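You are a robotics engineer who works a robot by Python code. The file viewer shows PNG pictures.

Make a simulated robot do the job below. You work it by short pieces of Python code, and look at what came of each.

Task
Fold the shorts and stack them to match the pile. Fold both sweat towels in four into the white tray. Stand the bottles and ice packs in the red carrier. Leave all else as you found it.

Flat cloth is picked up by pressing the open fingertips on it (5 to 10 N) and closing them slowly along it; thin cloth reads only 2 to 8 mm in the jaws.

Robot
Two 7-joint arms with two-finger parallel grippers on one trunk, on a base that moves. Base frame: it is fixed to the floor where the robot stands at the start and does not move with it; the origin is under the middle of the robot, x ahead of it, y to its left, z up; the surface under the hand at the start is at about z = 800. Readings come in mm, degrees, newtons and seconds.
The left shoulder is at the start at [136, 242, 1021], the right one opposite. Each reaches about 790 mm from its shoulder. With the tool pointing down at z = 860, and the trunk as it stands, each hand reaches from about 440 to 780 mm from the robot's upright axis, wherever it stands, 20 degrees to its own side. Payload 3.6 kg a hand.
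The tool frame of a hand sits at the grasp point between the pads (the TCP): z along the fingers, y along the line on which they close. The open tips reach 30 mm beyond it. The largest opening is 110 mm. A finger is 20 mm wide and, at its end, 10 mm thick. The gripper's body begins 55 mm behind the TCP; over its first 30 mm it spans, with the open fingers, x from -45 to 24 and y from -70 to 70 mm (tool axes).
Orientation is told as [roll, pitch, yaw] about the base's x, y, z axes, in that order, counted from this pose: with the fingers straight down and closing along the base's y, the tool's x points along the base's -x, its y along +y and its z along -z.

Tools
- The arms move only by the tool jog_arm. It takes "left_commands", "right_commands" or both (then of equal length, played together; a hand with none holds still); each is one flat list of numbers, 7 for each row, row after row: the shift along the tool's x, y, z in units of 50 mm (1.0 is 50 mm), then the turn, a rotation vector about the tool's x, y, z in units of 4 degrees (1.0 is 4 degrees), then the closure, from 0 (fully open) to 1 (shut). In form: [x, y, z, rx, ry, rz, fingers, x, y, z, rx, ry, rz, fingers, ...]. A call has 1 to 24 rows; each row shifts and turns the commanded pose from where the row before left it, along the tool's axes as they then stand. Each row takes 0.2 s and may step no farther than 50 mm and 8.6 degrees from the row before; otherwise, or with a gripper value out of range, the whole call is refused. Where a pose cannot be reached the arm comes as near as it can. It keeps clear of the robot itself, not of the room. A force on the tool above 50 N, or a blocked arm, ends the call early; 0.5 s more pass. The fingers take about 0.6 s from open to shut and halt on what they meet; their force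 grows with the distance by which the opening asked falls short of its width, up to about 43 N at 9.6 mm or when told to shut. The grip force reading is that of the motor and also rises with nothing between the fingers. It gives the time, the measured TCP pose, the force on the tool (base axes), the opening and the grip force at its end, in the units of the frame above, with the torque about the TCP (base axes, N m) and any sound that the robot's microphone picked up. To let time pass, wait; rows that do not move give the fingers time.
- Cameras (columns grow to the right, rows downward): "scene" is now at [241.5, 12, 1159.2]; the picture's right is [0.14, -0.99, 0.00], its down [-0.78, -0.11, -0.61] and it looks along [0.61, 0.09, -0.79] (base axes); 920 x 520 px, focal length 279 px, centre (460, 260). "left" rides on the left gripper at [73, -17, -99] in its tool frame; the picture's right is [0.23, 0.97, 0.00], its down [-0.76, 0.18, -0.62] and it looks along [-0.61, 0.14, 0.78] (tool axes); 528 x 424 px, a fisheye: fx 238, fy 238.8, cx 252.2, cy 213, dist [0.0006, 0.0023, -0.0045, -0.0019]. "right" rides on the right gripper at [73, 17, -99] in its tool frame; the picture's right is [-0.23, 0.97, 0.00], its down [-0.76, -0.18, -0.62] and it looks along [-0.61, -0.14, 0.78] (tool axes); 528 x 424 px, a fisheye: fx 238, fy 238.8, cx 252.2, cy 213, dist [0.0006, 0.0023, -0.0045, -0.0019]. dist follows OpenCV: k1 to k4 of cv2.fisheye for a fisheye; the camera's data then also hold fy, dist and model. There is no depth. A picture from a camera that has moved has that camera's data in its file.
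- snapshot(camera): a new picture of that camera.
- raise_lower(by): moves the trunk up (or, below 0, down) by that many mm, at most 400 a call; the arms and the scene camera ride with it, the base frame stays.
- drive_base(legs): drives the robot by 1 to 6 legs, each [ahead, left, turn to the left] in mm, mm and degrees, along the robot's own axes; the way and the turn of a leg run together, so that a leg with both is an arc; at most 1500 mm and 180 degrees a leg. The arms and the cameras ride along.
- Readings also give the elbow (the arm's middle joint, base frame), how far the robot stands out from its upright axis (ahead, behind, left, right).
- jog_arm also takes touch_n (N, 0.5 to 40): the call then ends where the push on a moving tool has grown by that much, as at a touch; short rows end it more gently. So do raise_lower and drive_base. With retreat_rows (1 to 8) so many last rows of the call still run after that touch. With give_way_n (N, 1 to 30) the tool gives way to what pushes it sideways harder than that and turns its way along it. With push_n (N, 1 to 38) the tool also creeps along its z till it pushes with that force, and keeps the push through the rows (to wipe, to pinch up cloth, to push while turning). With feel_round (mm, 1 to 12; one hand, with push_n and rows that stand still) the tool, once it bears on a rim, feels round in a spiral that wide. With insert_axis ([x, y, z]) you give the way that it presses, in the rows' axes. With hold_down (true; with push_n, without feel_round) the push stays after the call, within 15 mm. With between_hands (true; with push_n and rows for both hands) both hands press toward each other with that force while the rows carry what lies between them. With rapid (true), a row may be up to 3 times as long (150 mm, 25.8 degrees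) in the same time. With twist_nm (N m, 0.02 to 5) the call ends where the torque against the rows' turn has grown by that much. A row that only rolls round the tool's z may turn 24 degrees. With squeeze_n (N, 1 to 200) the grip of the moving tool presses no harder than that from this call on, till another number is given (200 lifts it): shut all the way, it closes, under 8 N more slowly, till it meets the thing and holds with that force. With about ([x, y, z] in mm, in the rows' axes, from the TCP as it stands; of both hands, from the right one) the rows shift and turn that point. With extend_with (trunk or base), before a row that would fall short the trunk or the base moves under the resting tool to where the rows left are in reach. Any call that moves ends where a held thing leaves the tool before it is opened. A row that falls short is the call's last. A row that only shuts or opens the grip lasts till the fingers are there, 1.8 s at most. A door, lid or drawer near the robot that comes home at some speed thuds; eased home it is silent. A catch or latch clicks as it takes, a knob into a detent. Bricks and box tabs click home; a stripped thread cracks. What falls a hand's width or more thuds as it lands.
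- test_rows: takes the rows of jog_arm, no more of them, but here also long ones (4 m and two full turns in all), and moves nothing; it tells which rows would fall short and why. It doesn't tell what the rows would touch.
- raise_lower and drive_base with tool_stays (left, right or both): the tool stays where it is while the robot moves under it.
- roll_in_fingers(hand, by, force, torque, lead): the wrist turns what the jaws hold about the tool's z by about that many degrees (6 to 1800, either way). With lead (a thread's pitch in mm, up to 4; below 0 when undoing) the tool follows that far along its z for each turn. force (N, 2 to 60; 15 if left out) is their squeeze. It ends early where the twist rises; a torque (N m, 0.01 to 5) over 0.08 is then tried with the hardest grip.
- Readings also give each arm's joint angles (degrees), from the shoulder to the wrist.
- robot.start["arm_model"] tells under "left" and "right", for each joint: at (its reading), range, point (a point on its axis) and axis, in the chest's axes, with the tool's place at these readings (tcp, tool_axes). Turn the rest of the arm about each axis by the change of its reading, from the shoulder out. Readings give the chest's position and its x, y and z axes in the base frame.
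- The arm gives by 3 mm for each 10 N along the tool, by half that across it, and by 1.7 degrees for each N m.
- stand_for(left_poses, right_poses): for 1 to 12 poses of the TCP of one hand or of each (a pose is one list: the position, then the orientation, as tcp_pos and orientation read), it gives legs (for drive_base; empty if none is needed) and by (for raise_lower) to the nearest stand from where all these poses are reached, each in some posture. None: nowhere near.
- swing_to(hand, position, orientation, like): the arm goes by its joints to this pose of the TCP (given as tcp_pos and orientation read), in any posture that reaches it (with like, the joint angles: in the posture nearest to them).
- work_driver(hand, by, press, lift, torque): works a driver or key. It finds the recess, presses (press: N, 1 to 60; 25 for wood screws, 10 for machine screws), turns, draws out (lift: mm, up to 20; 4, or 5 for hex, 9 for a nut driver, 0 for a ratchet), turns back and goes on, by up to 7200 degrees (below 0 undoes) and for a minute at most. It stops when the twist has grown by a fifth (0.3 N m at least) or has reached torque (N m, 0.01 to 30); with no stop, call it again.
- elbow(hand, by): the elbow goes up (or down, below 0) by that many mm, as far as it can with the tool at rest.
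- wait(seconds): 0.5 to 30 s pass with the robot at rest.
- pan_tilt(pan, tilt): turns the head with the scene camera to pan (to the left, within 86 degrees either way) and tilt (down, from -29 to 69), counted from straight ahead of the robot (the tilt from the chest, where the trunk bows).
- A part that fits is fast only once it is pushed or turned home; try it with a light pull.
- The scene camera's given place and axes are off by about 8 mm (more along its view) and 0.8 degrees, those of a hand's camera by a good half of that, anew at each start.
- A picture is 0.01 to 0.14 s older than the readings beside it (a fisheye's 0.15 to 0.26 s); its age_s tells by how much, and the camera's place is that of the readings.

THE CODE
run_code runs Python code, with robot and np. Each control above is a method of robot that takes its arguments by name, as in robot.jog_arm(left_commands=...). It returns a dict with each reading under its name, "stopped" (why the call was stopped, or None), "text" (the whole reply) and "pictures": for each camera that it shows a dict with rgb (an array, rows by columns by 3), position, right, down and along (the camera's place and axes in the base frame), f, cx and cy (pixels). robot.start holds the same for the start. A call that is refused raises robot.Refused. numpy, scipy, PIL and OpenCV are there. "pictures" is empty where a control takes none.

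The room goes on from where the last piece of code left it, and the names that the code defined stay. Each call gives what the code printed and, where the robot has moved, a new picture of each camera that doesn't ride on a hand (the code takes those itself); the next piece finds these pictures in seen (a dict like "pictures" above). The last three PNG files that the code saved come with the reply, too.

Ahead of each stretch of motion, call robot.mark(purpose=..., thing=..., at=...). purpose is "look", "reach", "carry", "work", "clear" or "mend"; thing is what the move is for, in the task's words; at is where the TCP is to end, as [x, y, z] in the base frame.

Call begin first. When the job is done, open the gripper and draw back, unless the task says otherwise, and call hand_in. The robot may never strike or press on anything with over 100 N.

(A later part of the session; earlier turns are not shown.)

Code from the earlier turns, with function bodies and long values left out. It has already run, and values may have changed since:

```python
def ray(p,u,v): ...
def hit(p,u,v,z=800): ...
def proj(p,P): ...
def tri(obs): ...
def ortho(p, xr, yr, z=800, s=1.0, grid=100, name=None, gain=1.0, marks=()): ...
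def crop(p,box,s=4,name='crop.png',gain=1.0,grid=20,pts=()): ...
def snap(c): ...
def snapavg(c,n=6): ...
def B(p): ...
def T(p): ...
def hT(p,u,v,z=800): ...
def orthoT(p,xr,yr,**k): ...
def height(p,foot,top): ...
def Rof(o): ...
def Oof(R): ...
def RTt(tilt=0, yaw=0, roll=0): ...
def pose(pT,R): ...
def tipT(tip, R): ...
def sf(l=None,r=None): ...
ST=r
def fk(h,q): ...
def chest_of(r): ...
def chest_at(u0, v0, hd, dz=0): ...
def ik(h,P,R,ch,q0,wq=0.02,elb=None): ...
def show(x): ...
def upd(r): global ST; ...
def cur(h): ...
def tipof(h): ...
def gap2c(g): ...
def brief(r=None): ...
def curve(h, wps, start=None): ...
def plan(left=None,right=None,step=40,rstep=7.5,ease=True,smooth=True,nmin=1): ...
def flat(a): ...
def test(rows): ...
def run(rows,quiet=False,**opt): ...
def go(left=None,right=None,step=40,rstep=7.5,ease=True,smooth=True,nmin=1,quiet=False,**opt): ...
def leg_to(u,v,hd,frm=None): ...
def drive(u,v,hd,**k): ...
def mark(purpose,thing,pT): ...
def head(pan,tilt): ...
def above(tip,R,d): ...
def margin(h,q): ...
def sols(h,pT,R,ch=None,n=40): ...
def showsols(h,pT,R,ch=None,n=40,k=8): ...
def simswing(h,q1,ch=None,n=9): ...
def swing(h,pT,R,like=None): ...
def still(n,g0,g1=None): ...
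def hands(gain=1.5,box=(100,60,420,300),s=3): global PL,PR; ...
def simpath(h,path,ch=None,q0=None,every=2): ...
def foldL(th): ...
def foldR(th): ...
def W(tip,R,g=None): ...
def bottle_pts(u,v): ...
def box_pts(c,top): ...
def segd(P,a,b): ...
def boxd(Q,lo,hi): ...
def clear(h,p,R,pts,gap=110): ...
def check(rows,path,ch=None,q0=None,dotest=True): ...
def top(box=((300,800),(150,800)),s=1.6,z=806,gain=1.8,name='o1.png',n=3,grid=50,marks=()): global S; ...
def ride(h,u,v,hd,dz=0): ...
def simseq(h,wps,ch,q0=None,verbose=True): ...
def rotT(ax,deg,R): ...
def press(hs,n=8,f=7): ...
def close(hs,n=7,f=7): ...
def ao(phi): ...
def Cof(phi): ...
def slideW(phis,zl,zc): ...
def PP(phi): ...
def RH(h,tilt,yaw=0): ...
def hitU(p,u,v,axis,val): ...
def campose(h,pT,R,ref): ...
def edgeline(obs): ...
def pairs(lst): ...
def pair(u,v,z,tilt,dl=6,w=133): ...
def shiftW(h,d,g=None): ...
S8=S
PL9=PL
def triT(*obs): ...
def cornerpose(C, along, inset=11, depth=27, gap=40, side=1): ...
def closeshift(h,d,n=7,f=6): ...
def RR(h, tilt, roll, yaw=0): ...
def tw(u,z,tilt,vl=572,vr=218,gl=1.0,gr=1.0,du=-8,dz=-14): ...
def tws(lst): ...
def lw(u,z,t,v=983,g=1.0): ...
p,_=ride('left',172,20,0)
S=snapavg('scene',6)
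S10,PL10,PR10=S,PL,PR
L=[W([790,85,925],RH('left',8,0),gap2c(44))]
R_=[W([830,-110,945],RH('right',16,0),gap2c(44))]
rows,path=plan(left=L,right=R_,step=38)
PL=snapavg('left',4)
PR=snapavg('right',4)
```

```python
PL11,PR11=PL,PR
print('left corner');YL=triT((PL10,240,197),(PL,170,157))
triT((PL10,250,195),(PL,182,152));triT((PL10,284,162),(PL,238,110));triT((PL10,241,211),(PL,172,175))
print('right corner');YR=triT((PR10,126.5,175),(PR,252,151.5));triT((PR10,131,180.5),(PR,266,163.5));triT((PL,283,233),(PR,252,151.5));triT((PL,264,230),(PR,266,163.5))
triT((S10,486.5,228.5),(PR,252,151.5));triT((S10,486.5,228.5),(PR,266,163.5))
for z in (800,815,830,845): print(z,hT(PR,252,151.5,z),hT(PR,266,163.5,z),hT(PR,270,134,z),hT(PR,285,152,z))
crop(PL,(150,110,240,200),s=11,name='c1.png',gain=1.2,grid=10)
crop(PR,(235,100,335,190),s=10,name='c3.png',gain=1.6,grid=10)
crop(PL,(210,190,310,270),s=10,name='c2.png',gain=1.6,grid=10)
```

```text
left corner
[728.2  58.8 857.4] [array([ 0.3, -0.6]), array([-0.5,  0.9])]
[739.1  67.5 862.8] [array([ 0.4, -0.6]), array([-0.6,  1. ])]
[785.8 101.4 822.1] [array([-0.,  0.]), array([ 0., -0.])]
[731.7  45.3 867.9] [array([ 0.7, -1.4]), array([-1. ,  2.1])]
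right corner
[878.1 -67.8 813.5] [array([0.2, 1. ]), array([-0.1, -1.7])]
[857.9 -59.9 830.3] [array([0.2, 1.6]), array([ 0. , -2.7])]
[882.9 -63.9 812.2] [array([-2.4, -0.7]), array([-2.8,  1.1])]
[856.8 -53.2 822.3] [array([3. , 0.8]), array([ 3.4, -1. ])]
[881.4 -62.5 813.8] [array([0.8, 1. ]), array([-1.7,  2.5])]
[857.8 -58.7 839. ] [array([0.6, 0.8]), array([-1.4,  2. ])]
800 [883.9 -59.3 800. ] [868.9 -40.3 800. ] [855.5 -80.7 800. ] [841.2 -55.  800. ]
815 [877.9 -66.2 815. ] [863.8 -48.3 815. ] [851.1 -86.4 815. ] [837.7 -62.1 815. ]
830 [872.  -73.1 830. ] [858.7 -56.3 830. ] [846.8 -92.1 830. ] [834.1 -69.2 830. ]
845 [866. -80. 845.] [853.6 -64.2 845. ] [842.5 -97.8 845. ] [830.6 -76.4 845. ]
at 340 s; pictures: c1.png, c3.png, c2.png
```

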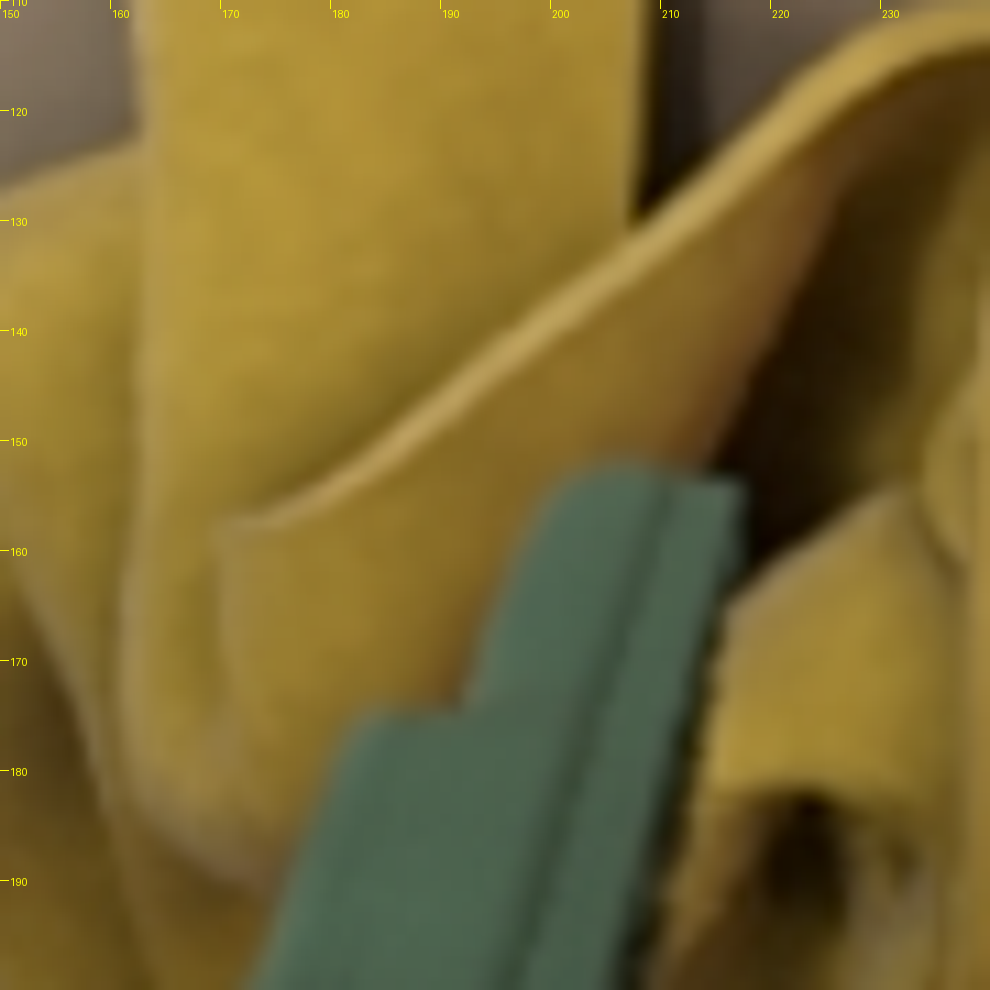

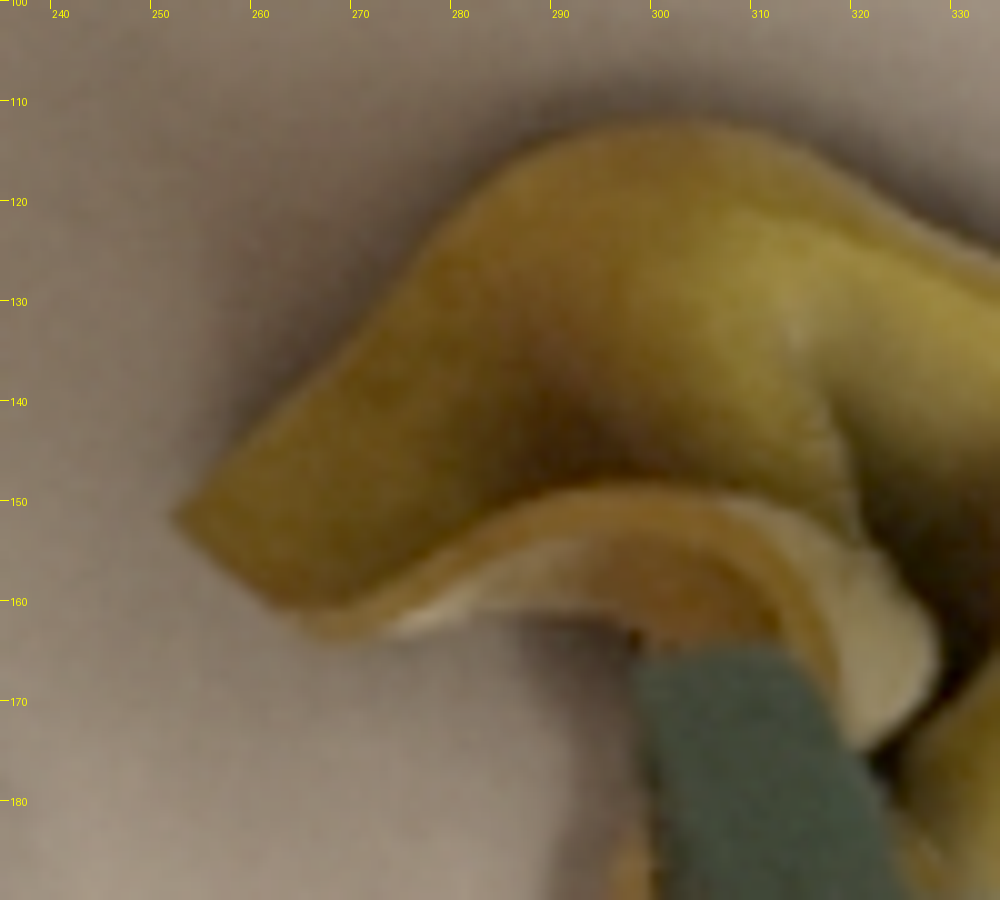

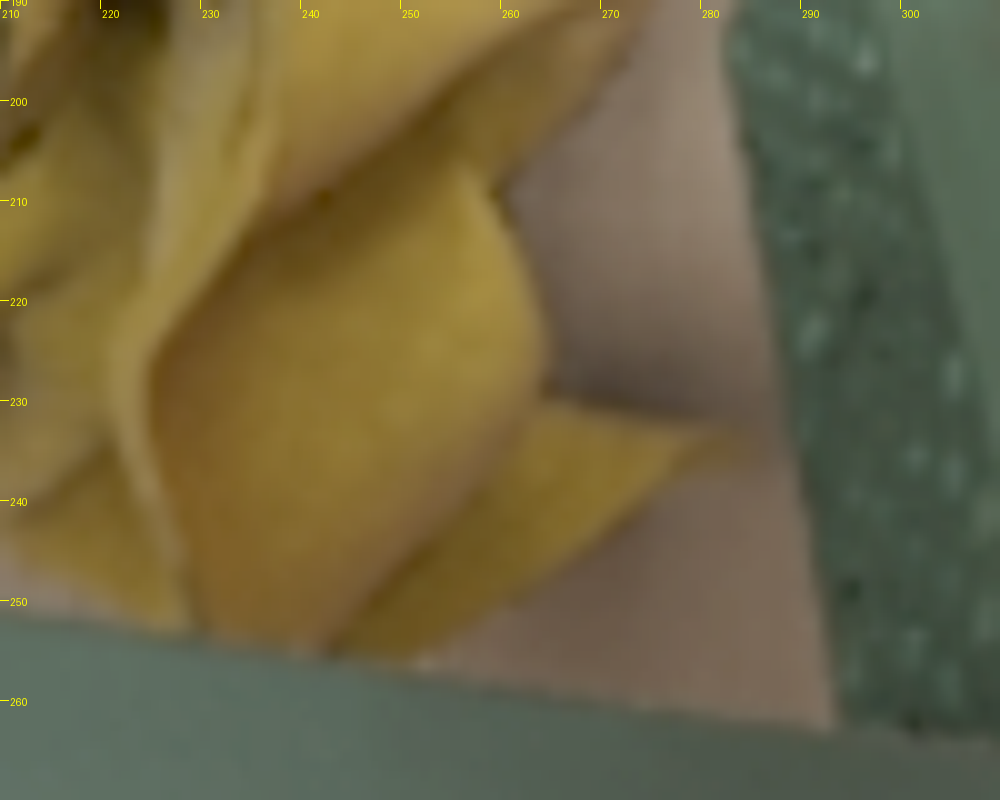

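```python
YL=triT((PL10,263,144.5),(PL,209.8,86.5));triT((PL10,232,147),(PL,165,90));triT((PL9,374,197),(PL,209.8,86.5));triT((PL9,354.5,198),(PL,165,90))
triT((S10,421,265),(PL,209.8,86.5));triT((S10,423,277),(PL,165,90))
for z in (820,835,850): print(z,hT(PL,207.5,130,z),hT(PL,187,85.5,z),hT(PL,162,120,z))
crop(PL9,(325,185,405,275),s=11,name='c1.png',gain=1.2,grid=10)
crop(PL,(140,70,280,170),s=8,name='c2.png',gain=1.3,grid=10)
crop(S8,(315,200,425,280),s=10,name='c3.png',gain=1.4,grid=10)
```

```text
[754.5 116.7 806.5] [array([ 0.6, -0.5]), array([-0.8,  0.8])]
[711.3 109.6 814.8] [array([ 0.8, -0.8]), array([-1. ,  1.2])]
[755.3 117.3 801.9] [array([-0.1,  0.2]), array([ 0.2, -0.4])]
[710.6 109.1 805.2] [array([-0.1,  0.1]), array([ 0.1, -0.2])]
[754.4 119.6 808.7] [array([ 0.6, -0.3]), array([-0.5, -1.6])]
[711.8 111.  813.2] [array([ 0.2, -0.1]), array([-0.1, -0.4])]
820 [759.8  75.4 820. ] [733.7 118.3 820. ] [712.7  81.1 820. ]
835 [759.4  80.9 835. ] [735. 121. 835.] [715.4  86.3 835. ]
850 [759.1  86.4 850. ] [736.3 123.8 850. ] [718.1  91.4 850. ]
at 340 s; pictures: c1.png, c2.png, c3.png
```

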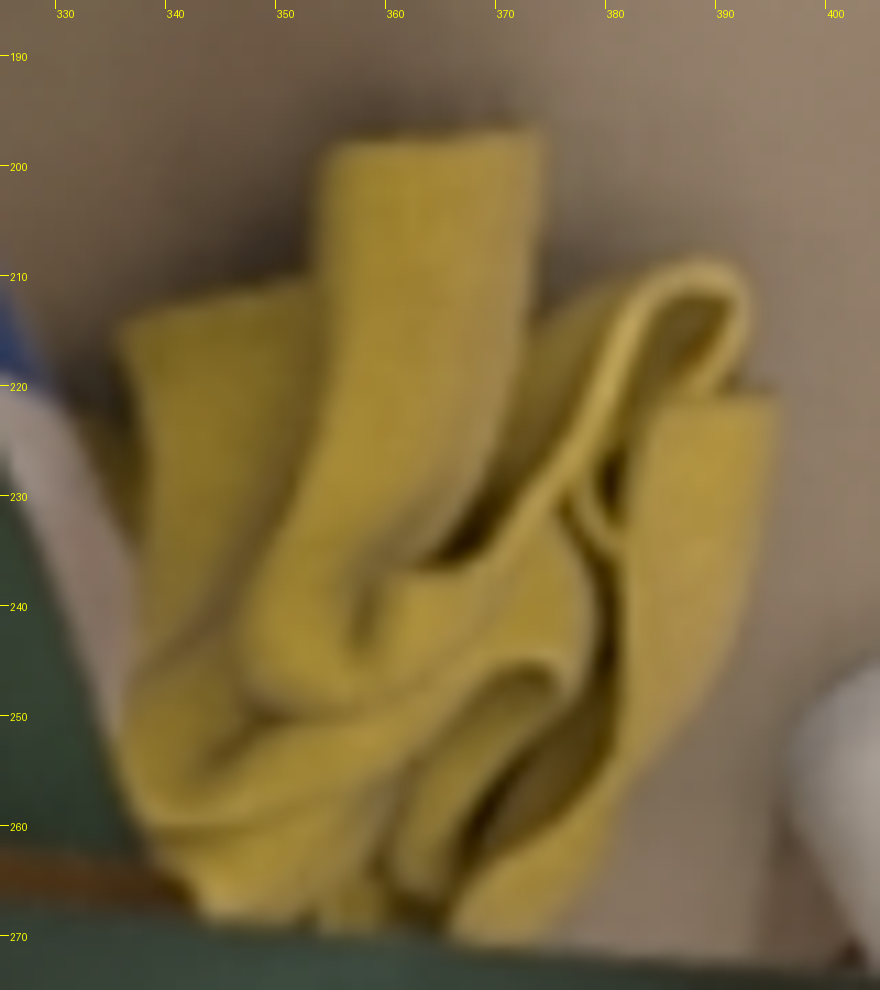

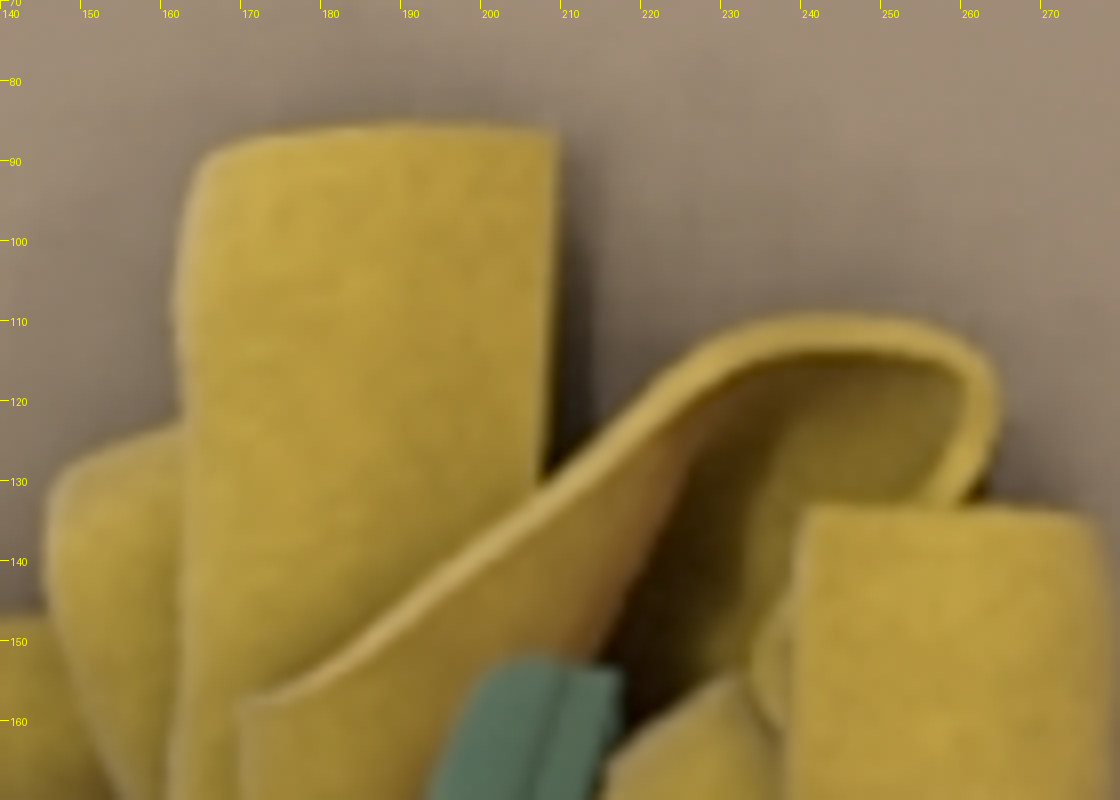

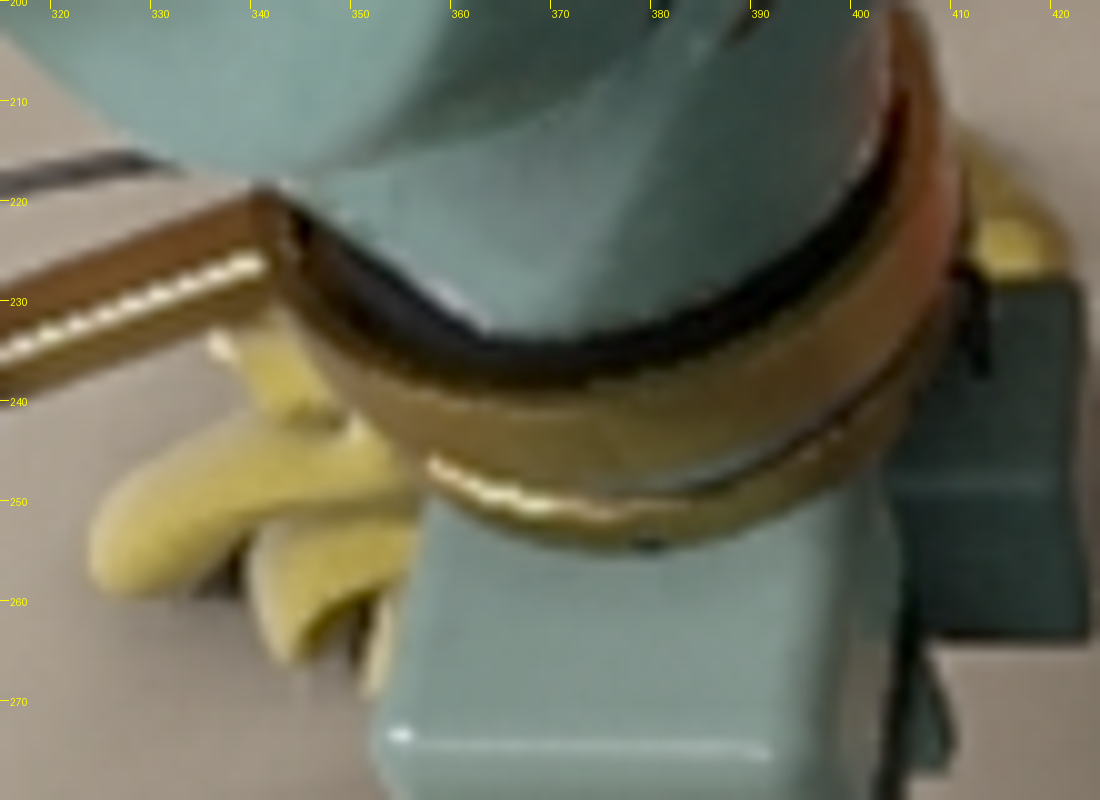

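```python
cR,nR=cornerpose([879,-67],[-0.62,0.78],inset=11,depth=27,gap=42,side=1);print(cR,nR)
RY=RH('right',14,38.5);print(T(RY[:,2]),T(RY[:,0]))
ch=chest_at(168.2,11.1,0.3,1130-1136.6)
simseq('right',[cur('right'),cur('right'),W([cR[0]-8,cR[1]-6,870],RY),W([cR[0],cR[1],803],RY)],ch)
simseq('left',[cur('left'),cur('left'),W([749,105,870],RH('left',0,0)),W([749,105,806],RH('left',0,0))],ch)
```

```text
[867.5 -62.1] [-0.8 -0.6]
[ 0.2  0.2 -1. ] [ 0.6 -0.8 -0. ]
  right 0 [ 821. -108.  974.] [106.  21. -92.  72. 111. -98.  -8.] err 0.0 m 44 (109, 'b2/fing') elb [ 568. -316. 1148.] wr [ 769. -108. 1157.]
  right 1 [854. -73. 899.] [ 95.  10. -84.  49. 108. -90. -63.] err 0.0 m 33 (52, 'b2/body') elb [ 576. -260. 1091.] wr [ 818. -101. 1083.]
  right 2 [862. -67. 832.] [ 89.   4. -84.  37. 103. -81. -72.] err 0.0 m 27 (32, 'b2/body') elb [ 572. -227. 1059.] wr [ 826.  -95. 1016.]
  left 0 [785.  86. 955.] [  87.   11.  -60.   71.  107. -131.    8.] err 0.1 m 33 (97, 'b1/body') elb [ 567.  287. 1059.] wr [ 759.   86. 1143.]
  left 1 [749. 105. 900.] [  81.   16.  -63.   76.  113. -132.   10.] err 0.0 m 32 (60, 'b1/body') elb [ 555.  311. 1030.] wr [ 749.  105. 1090.]
  left 2 [749. 105. 836.] [  73.   14.  -61.   73.  101. -124.    2.] err 0.0 m 33 (49, 'b1/fore') elb [541. 304. 992.] wr [ 749.  105. 1026.]
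at 340 s; pictures: none, as the robot has not moved
```

```python
mark('reach','yellow sweat towel',[862,-67,880])
r=upd(robot.raise_lower(by=1135-ST['chest position'][2],tool_stays='both'));brief()
rows,path=plan(left=[W([750,105,865],RH('left',0,0),gap2c(42))],right=[W([cR[0]-10,cR[1]-8,862],RY,gap2c(43))],step=25)
if check(rows,path):
    run(rows)
hands(1.5,(150,70,370,250),3.6)
```

```text
t=342.5 stop=None base=[168.2  11.1] hd=0.3 chest z=1137.3
 left: tcp[785.9  86.2 955.3] tip[790.2  86.2 925.6] o[  8.2   0.  -90.2] F[ 0.2 -0.8  0. ] gap 44.0 gf 0.1 q[  79    5  -48   70  101 -142   10] el[ 559.  265. 1036.]
 right: tcp[ 821.7 -109.2  974.4] tip[ 830.1 -109.2  945.6] o[-16.2   0.1  90.1] F[-0.5 -0.   0.6] gap 43.4 gf 0.1 q[105  22 -91  73 110 -97  -8] el[ 565. -316. 1151.]
  left n 7 clear (59, 'b1/body', 6) ik err 0.0 margin 21 q [  73.   10.  -50.   74.  107. -143.   13.] elb [ 543.  289. 1001.]
  right n 7 clear (55, 'b2/body', 6) ik err 0.0 margin 35 q [ 93.  12. -84.  50. 106. -88. -64.] elb [ 573. -261. 1090.]
  every row is in reach
t=344.4 stop=None base=[168.2  11.1] hd=0.3 chest z=1135.5
 left: tcp[749.7 104.  894.6] tip[749.7 104.  864.6] o[  0.    0.  -89.8] F[ 0.2 -0.7  0.1] gap 40.9 gf 0.1 q[  75   11  -54   75  109 -140   12] el[ 546.  297. 1009.]
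 right: tcp[851.7 -74.7 890.2] tip[857.1 -70.2 861. ] o[-13.6  -0.1 128.7] F[-0.5  0.2  0.3] gap 43.4 gf 0.0 q[ 92  12 -82  50 106 -89 -64] el[ 574. -261. 1087.]
 left joints allow a turn about the tool's z of: [190.0, -170.0] | right joints allow a turn about the tool's z of: [240.0, -110.0]
at 344 s; pictures: scene, hands.png
```

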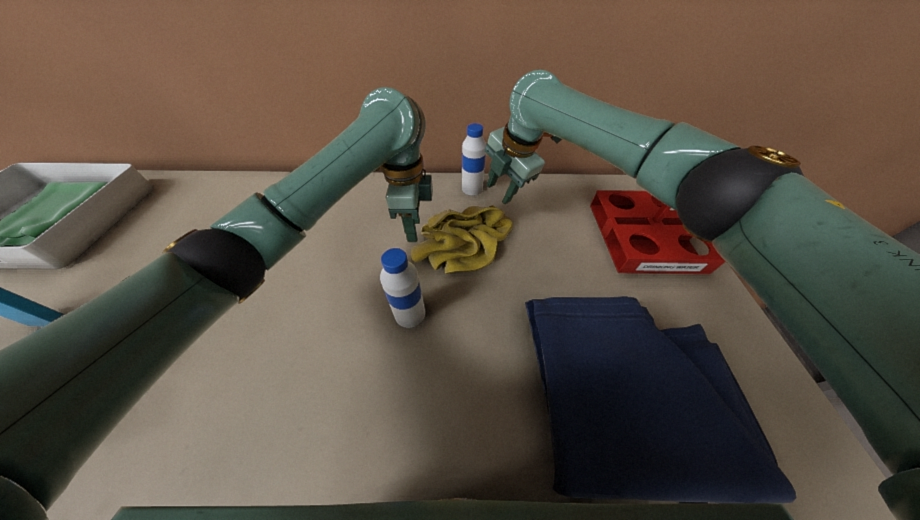

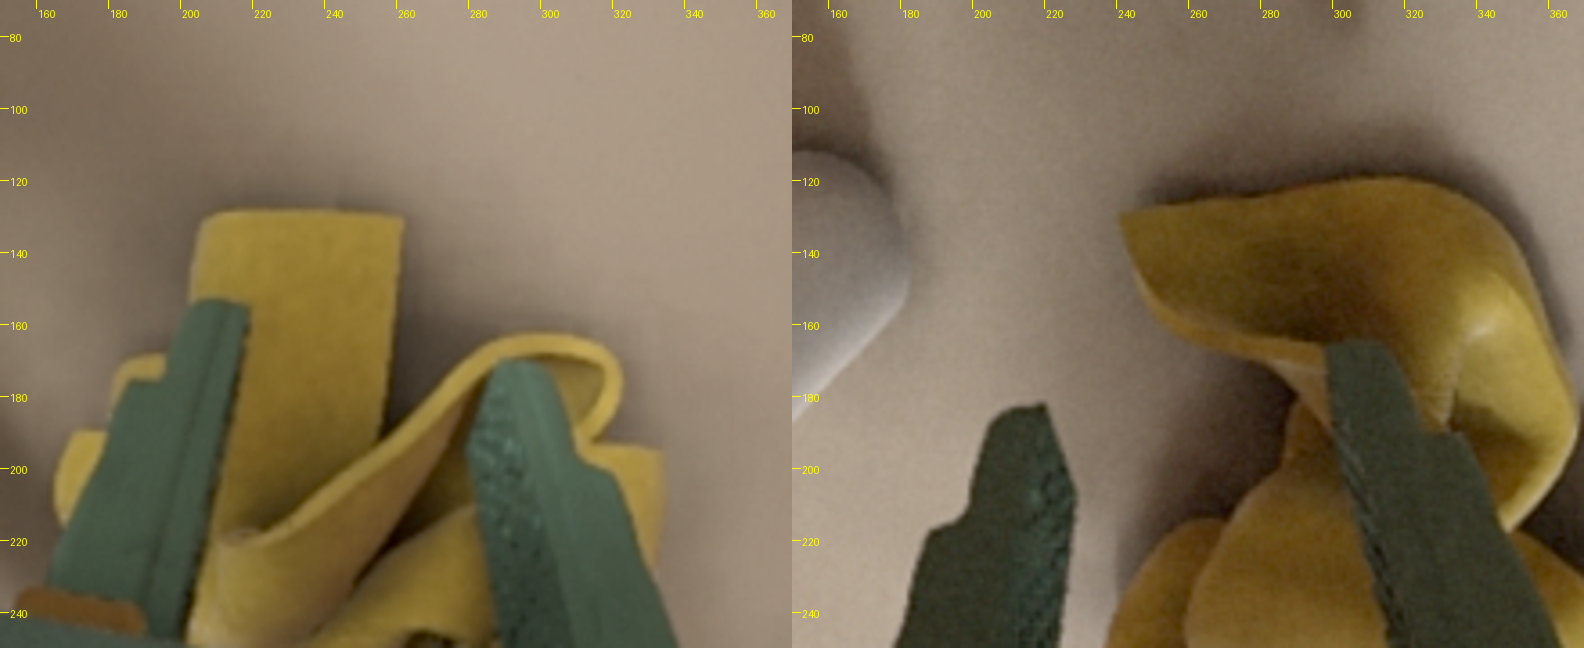

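```python
YR=triT((PR11,252,151.5),(PR,240.5,129));YL=triT((PL11,209.8,86.5),(PL,262.5,130));triT((PR11,266,163.5),(PR,252,160))
cR,nR=cornerpose(YR,[-0.62,0.78],inset=11,depth=27,gap=42,side=1);print(cR)
RY=RH('right',11,38.5)
rows,path=plan(left=[W([YL[0]-9,YL[1]-9,810],RH('left',0,0),gap2c(37))],right=[W([cR[0],cR[1],806],RY,gap2c(43))],step=18)
if check(rows,path):
    mark('reach','yellow sweat towel',[cR[0],cR[1],832])
    run(rows)
    r=press(['left','right'],n=5,f=5)
hands(1.5,(150,70,370,250),3.6)
```

```text
[883.8 -61.4 798.3] [array([ 0., -2.]), array([-1.7,  2.5])]
[755.1 116.9 802.8] [array([-0.1,  0.1]), array([ 0.1, -0.1])]
[862.7 -51.  816.3] [array([ 0.2, -1.5]), array([-1.4,  1.7])]
[872.2 -56.5]
  left n 5 clear (41, 'b1/fore', 4) ik err 0.0 margin 25 q [  68.   11.  -53.   73.   97. -132.    4.] elb [531. 294. 976.]
  right n 5 clear (20, 'b2/body', 4) ik err 0.1 margin 16 q [ 89.  -5. -82.  18. 105. -84. -81.] elb [ 568. -170. 1071.]
  every row is in reach
t=346.0 stop=None base=[168.2  11.1] hd=0.3 chest z=1135.5
 left: tcp[745.7 108.5 839.9] tip[745.6 108.5 809.9] o[ -0.1  -0.1 -90. ] F[ 0.5 -1.   0.8] gap 35.0 gf 0.1 q[  68   11  -53   74   98 -132    4] el[530. 295. 976.]
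 right: tcp[867.9 -59.4 836.5] tip[872.5 -55.7 807.1] o[-11.4  -0.1 128.4] F[-0.7 -0.1  0.9] gap 43.4 gf 0.0 q[ 89  -3 -81  21 103 -84 -80] el[ 569. -178. 1070.]
 left joints allow a turn about the tool's z of: [170.0, -170.0] | right joints allow a turn about the tool's z of: [260.0, -90.0]
t=347.6 stop=None base=[168.2  11.1] hd=0.3 chest z=1135.5
 left: tcp[745.8 108.5 838.1] tip[745.7 108.4 808.1] o[ -0.1  -0.3 -90.1] F[-0.2 -0.7  4.4] gap 35.0 gf 0.4 q[  68   11  -53   73   97 -132    3] el[530. 295. 975.]
 right: tcp[868.5 -59.4 833.8] tip[873.1 -55.7 804.4] o[-11.3   0.  128.4] F[-0.4 -0.5  3. ] gap 43.4 gf 0.0 q[ 89  -6 -80  17 103 -84 -82] el[ 567. -167. 1071.]
 left joints allow a turn about the tool's z of: [170.0, -170.0] | right joints allow a turn about the tool's z of: [260.0, -90.0]
at 348 s; pictures: scene, hands.png
```

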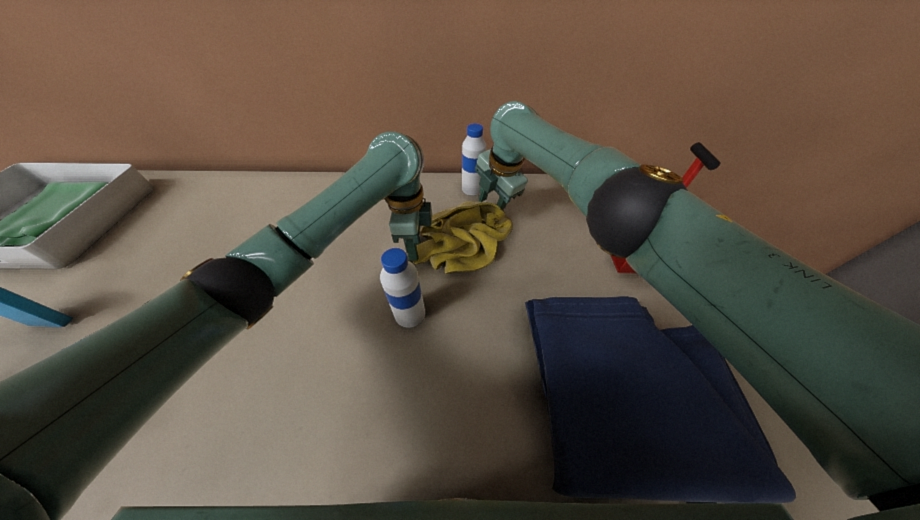

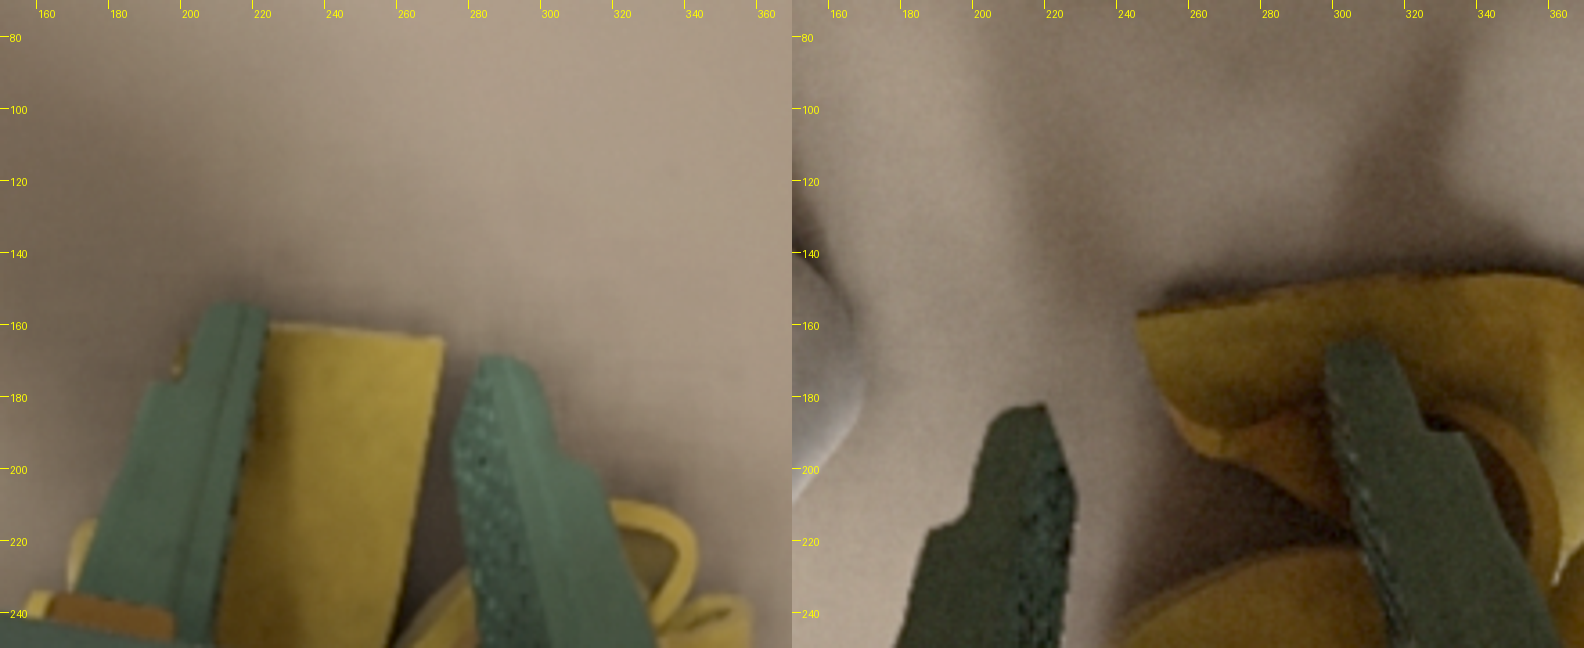

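```python
mark('reach','yellow sweat towel',[860,-66,832])
r=run({'left':closeshift('left',[-13,0],n=7),'right':closeshift('right',nR*14,n=7)},push_n=5)
hands(1.5,(150,70,370,250),3.6)
```

```text
t=349.6 stop=None base=[168.3  11.1] hd=0.3 chest z=1135.6
 left: tcp[732.8 108.6 838.4] tip[732.7 108.5 808.4] o[ -0.1  -0.2 -90. ] F[ 1.3 -0.9  3.8] gap 6.2 gf 4.7 q[  67   13  -54   78   99 -133    7] el[526. 303. 972.]
 right: tcp[858.2 -66.8 829.5] tip[862.8 -63.2 800.1] o[-11.2   0.  128.2] F[ 0.4 -0.   4.8] gap 2.5 gf 38.2 q[ 87   3 -82  33 102 -85 -73] el[ 570. -212. 1060.]
 left joints allow a turn about the tool's z of: [180.0, -170.0] | right joints allow a turn about the tool's z of: [250.0, -100.0]
at 350 s; pictures: scene, hands.png
```

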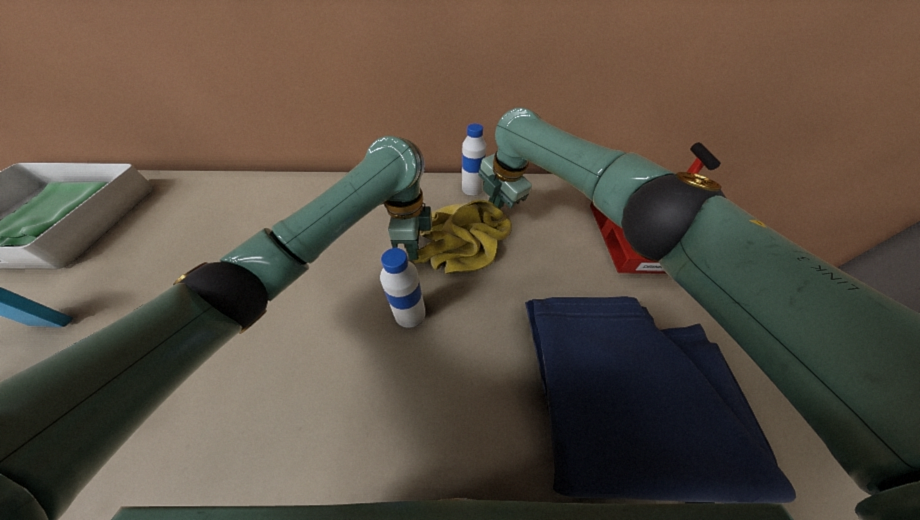

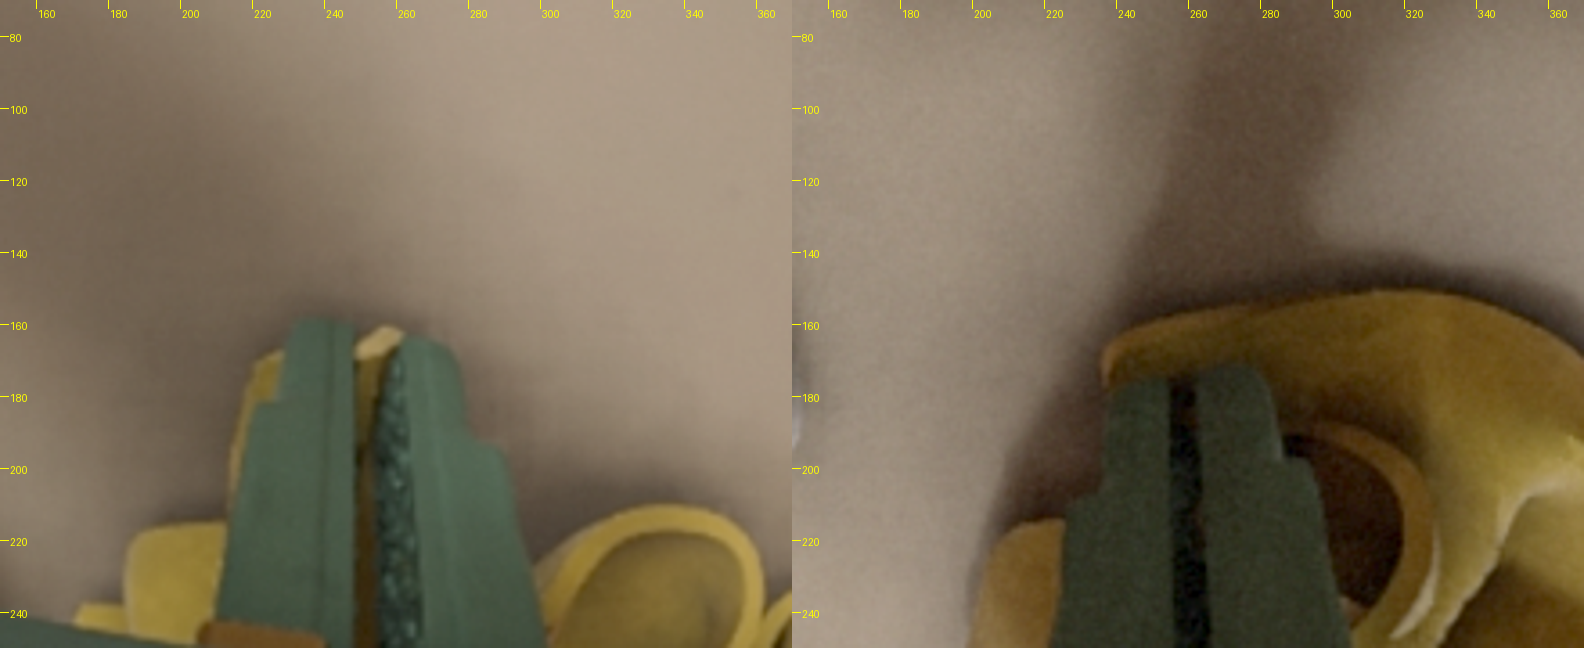

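```python
r=run({'left':still(2,1.0),'right':still(2,1.0)})
if r['left_finger_gap']>1.5 and r['left_grasp_force']>25:
    mark('carry','yellow sweat towel',[733,108,1120])
    rows,path=plan(left=[W([733,108,880],RH('left',2,0),1.0)],right=[W([835,-75,875],RH('right',11,25),1.0)],step=25)
    if check(rows,path):
        run(rows)
        hands(1.5,(150,70,370,250),3.6)
```

```text
t=350.1 stop=None base=[168.2  11.1] hd=0.3 chest z=1135.5
 left: tcp[732.8 108.5 838.4] tip[732.8 108.4 808.4] o[ -0.1  -0.2 -90. ] F[ 1.2 -0.7  4.1] gap 6.2 gf 5.0 q[  67   13  -54   78   99 -133    7] el[526. 303. 972.]
 right: tcp[858.3 -66.9 829.5] tip[862.8 -63.2 800.1] o[-11.2   0.  128.2] F[0.4 0.4 4.4] gap 2.5 gf 38.3 q[ 87   3 -82  33 102 -85 -73] el[ 570. -212. 1061.]
 left joints allow a turn about the tool's z of: [180.0, -170.0] | right joints allow a turn about the tool's z of: [250.0, -100.0]
at 350 s; pictures: scene
```

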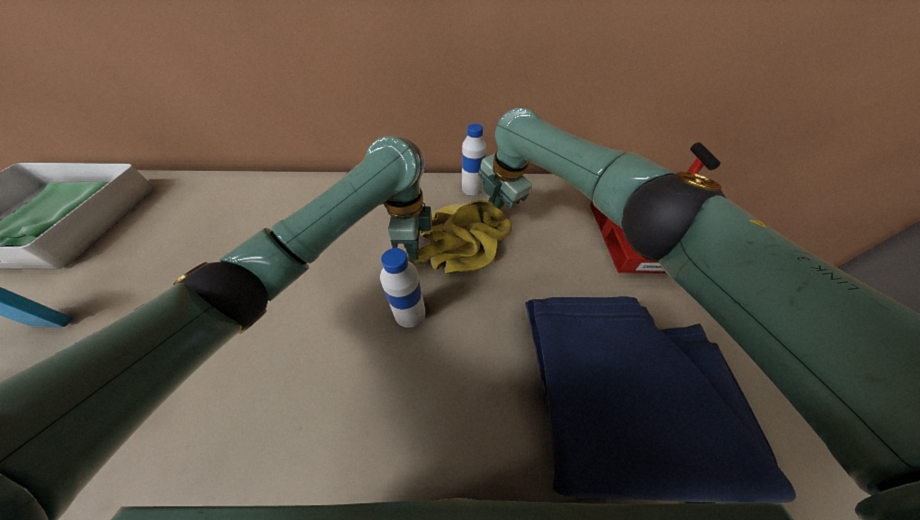

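```python
r=run({'left':np.vstack([still(1,0.92),still(2,1.0)])})
PL=snapavg('left',2);crop(PL,(150,90,370,250),s=4,name='c1.png',gain=1.5)
```

```text
t=352.0 stop=None base=[168.3  11.1] hd=0.3 chest z=1135.5
 left: tcp[733.  108.7 839.1] tip[732.8 108.5 809.1] o[ -0.4  -0.2 -90. ] F[-0.1 -0.8  1.2] gap 4.3 gf 32.0 q[  67   13  -54   77  100 -133    7] el[527. 304. 973.]
 right: tcp[858.3 -66.9 829.5] tip[862.8 -63.2 800.1] o[-11.2   0.  128.2] F[0.2 0.3 4.5] gap 2.5 gf 38.3 q[ 87   3 -82  33 102 -85 -73] el[ 570. -212. 1061.]
 left joints allow a turn about the tool's z of: [180.0, -170.0]
at 352 s; pictures: scene, c1.png
```

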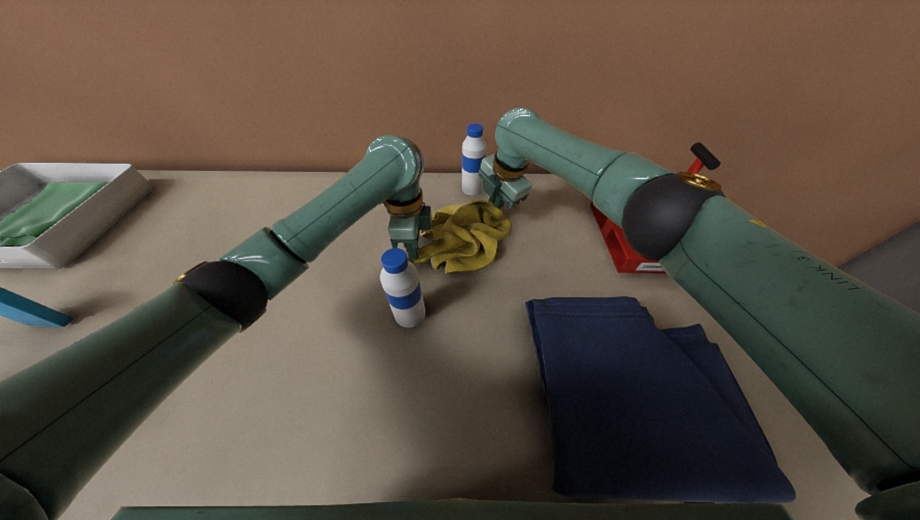

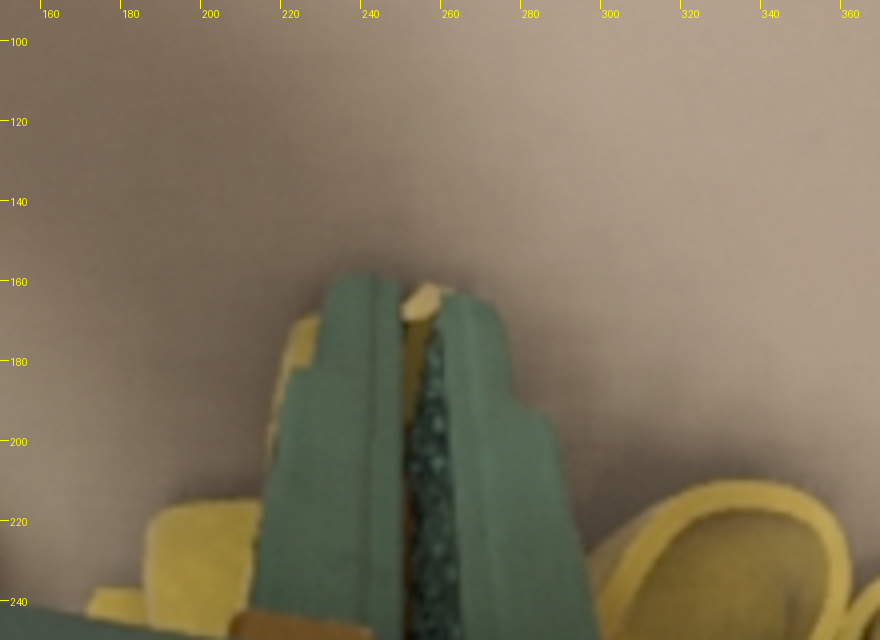

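```python
mark('carry','yellow sweat towel',[735,130,1230])
rows,path=plan(left=[W([735,110,850],RH('left',2,0),1.0),W([745,135,930],RH('left',14,0),1.0)],right=[W([845,-72,845],RH('right',11,33),1.0),W([740,-110,922],RH('right',14,0),1.0)],step=28)
if check(rows,path):
    r=run(rows)
    if not r['stopped']:
        r=upd(robot.raise_lower(by=270));brief()
S=snapavg('scene',3);crop(S,(330,130,620,330),s=4,name='c1.png',gain=1.6)
hands(1.5,(100,30,420,300),2.5)
```

```text
left n 8 clear (35, 'b1/body', 1) ik err 0.0 margin 24 q [  78.   22.  -55.   95.  109. -140.   20.] elb [ 540.  352. 1027.]
  right n 8 clear (37, 'b2/body', 0) ik err 0.0 margin 28 q [104.  32. -93.  98. 110. -99.   8.] elb [ 547. -364. 1145.]
  every row is in reach
t=354.1 stop=None base=[168.3  11.1] hd=0.3 chest z=1135.8
 left: tcp[737.  134.5 956.3] tip[744.2 134.5 927.2] o[ 14.    0.1 -89.9] F[ 0.1 -0.6  0. ] gap 4.3 gf 32.0 q[  77   22  -55   96  108 -140   20] el[ 540.  352. 1025.]
 right: tcp[ 732.4 -111.5  949.4] tip[ 739.6 -111.5  920.3] o[-13.9   0.1  90.3] F[-0.2  0.3  0.4] gap 2.5 gf 38.9 q[ 103   32  -92   98  109 -100    9] el[ 547. -366. 1140.]
 left joints allow a turn about the tool's z of: [200.0, -160.0] | right joints allow a turn about the tool's z of: [170.0, -190.0]
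t=357.9 stop=None base=[168.3  11.1] hd=0.3 chest z=1405.1
 left: tcp[ 736.7  134.1 1225. ] tip[ 744.1  134.3 1195.9] o[ 14.3   0.4 -89.9] F[ 0.2 -0.9 -0.1] gap 4.3 gf 31.9 q[  81   21  -73   77  103 -113   -1] el[ 497.  343. 1360.]
 right: tcp[ 732.5 -110.7 1218.4] tip[ 739.9 -110.8 1189.3] o[-14.2   0.2  89.9] F[-0.2 -0.1  0. ] gap 2.5 gf 38.5 q[  89   25  -87   80  107 -101   -3] el[ 499. -332. 1397.]
at 358 s; pictures: scene, c1.png, hands.png
```

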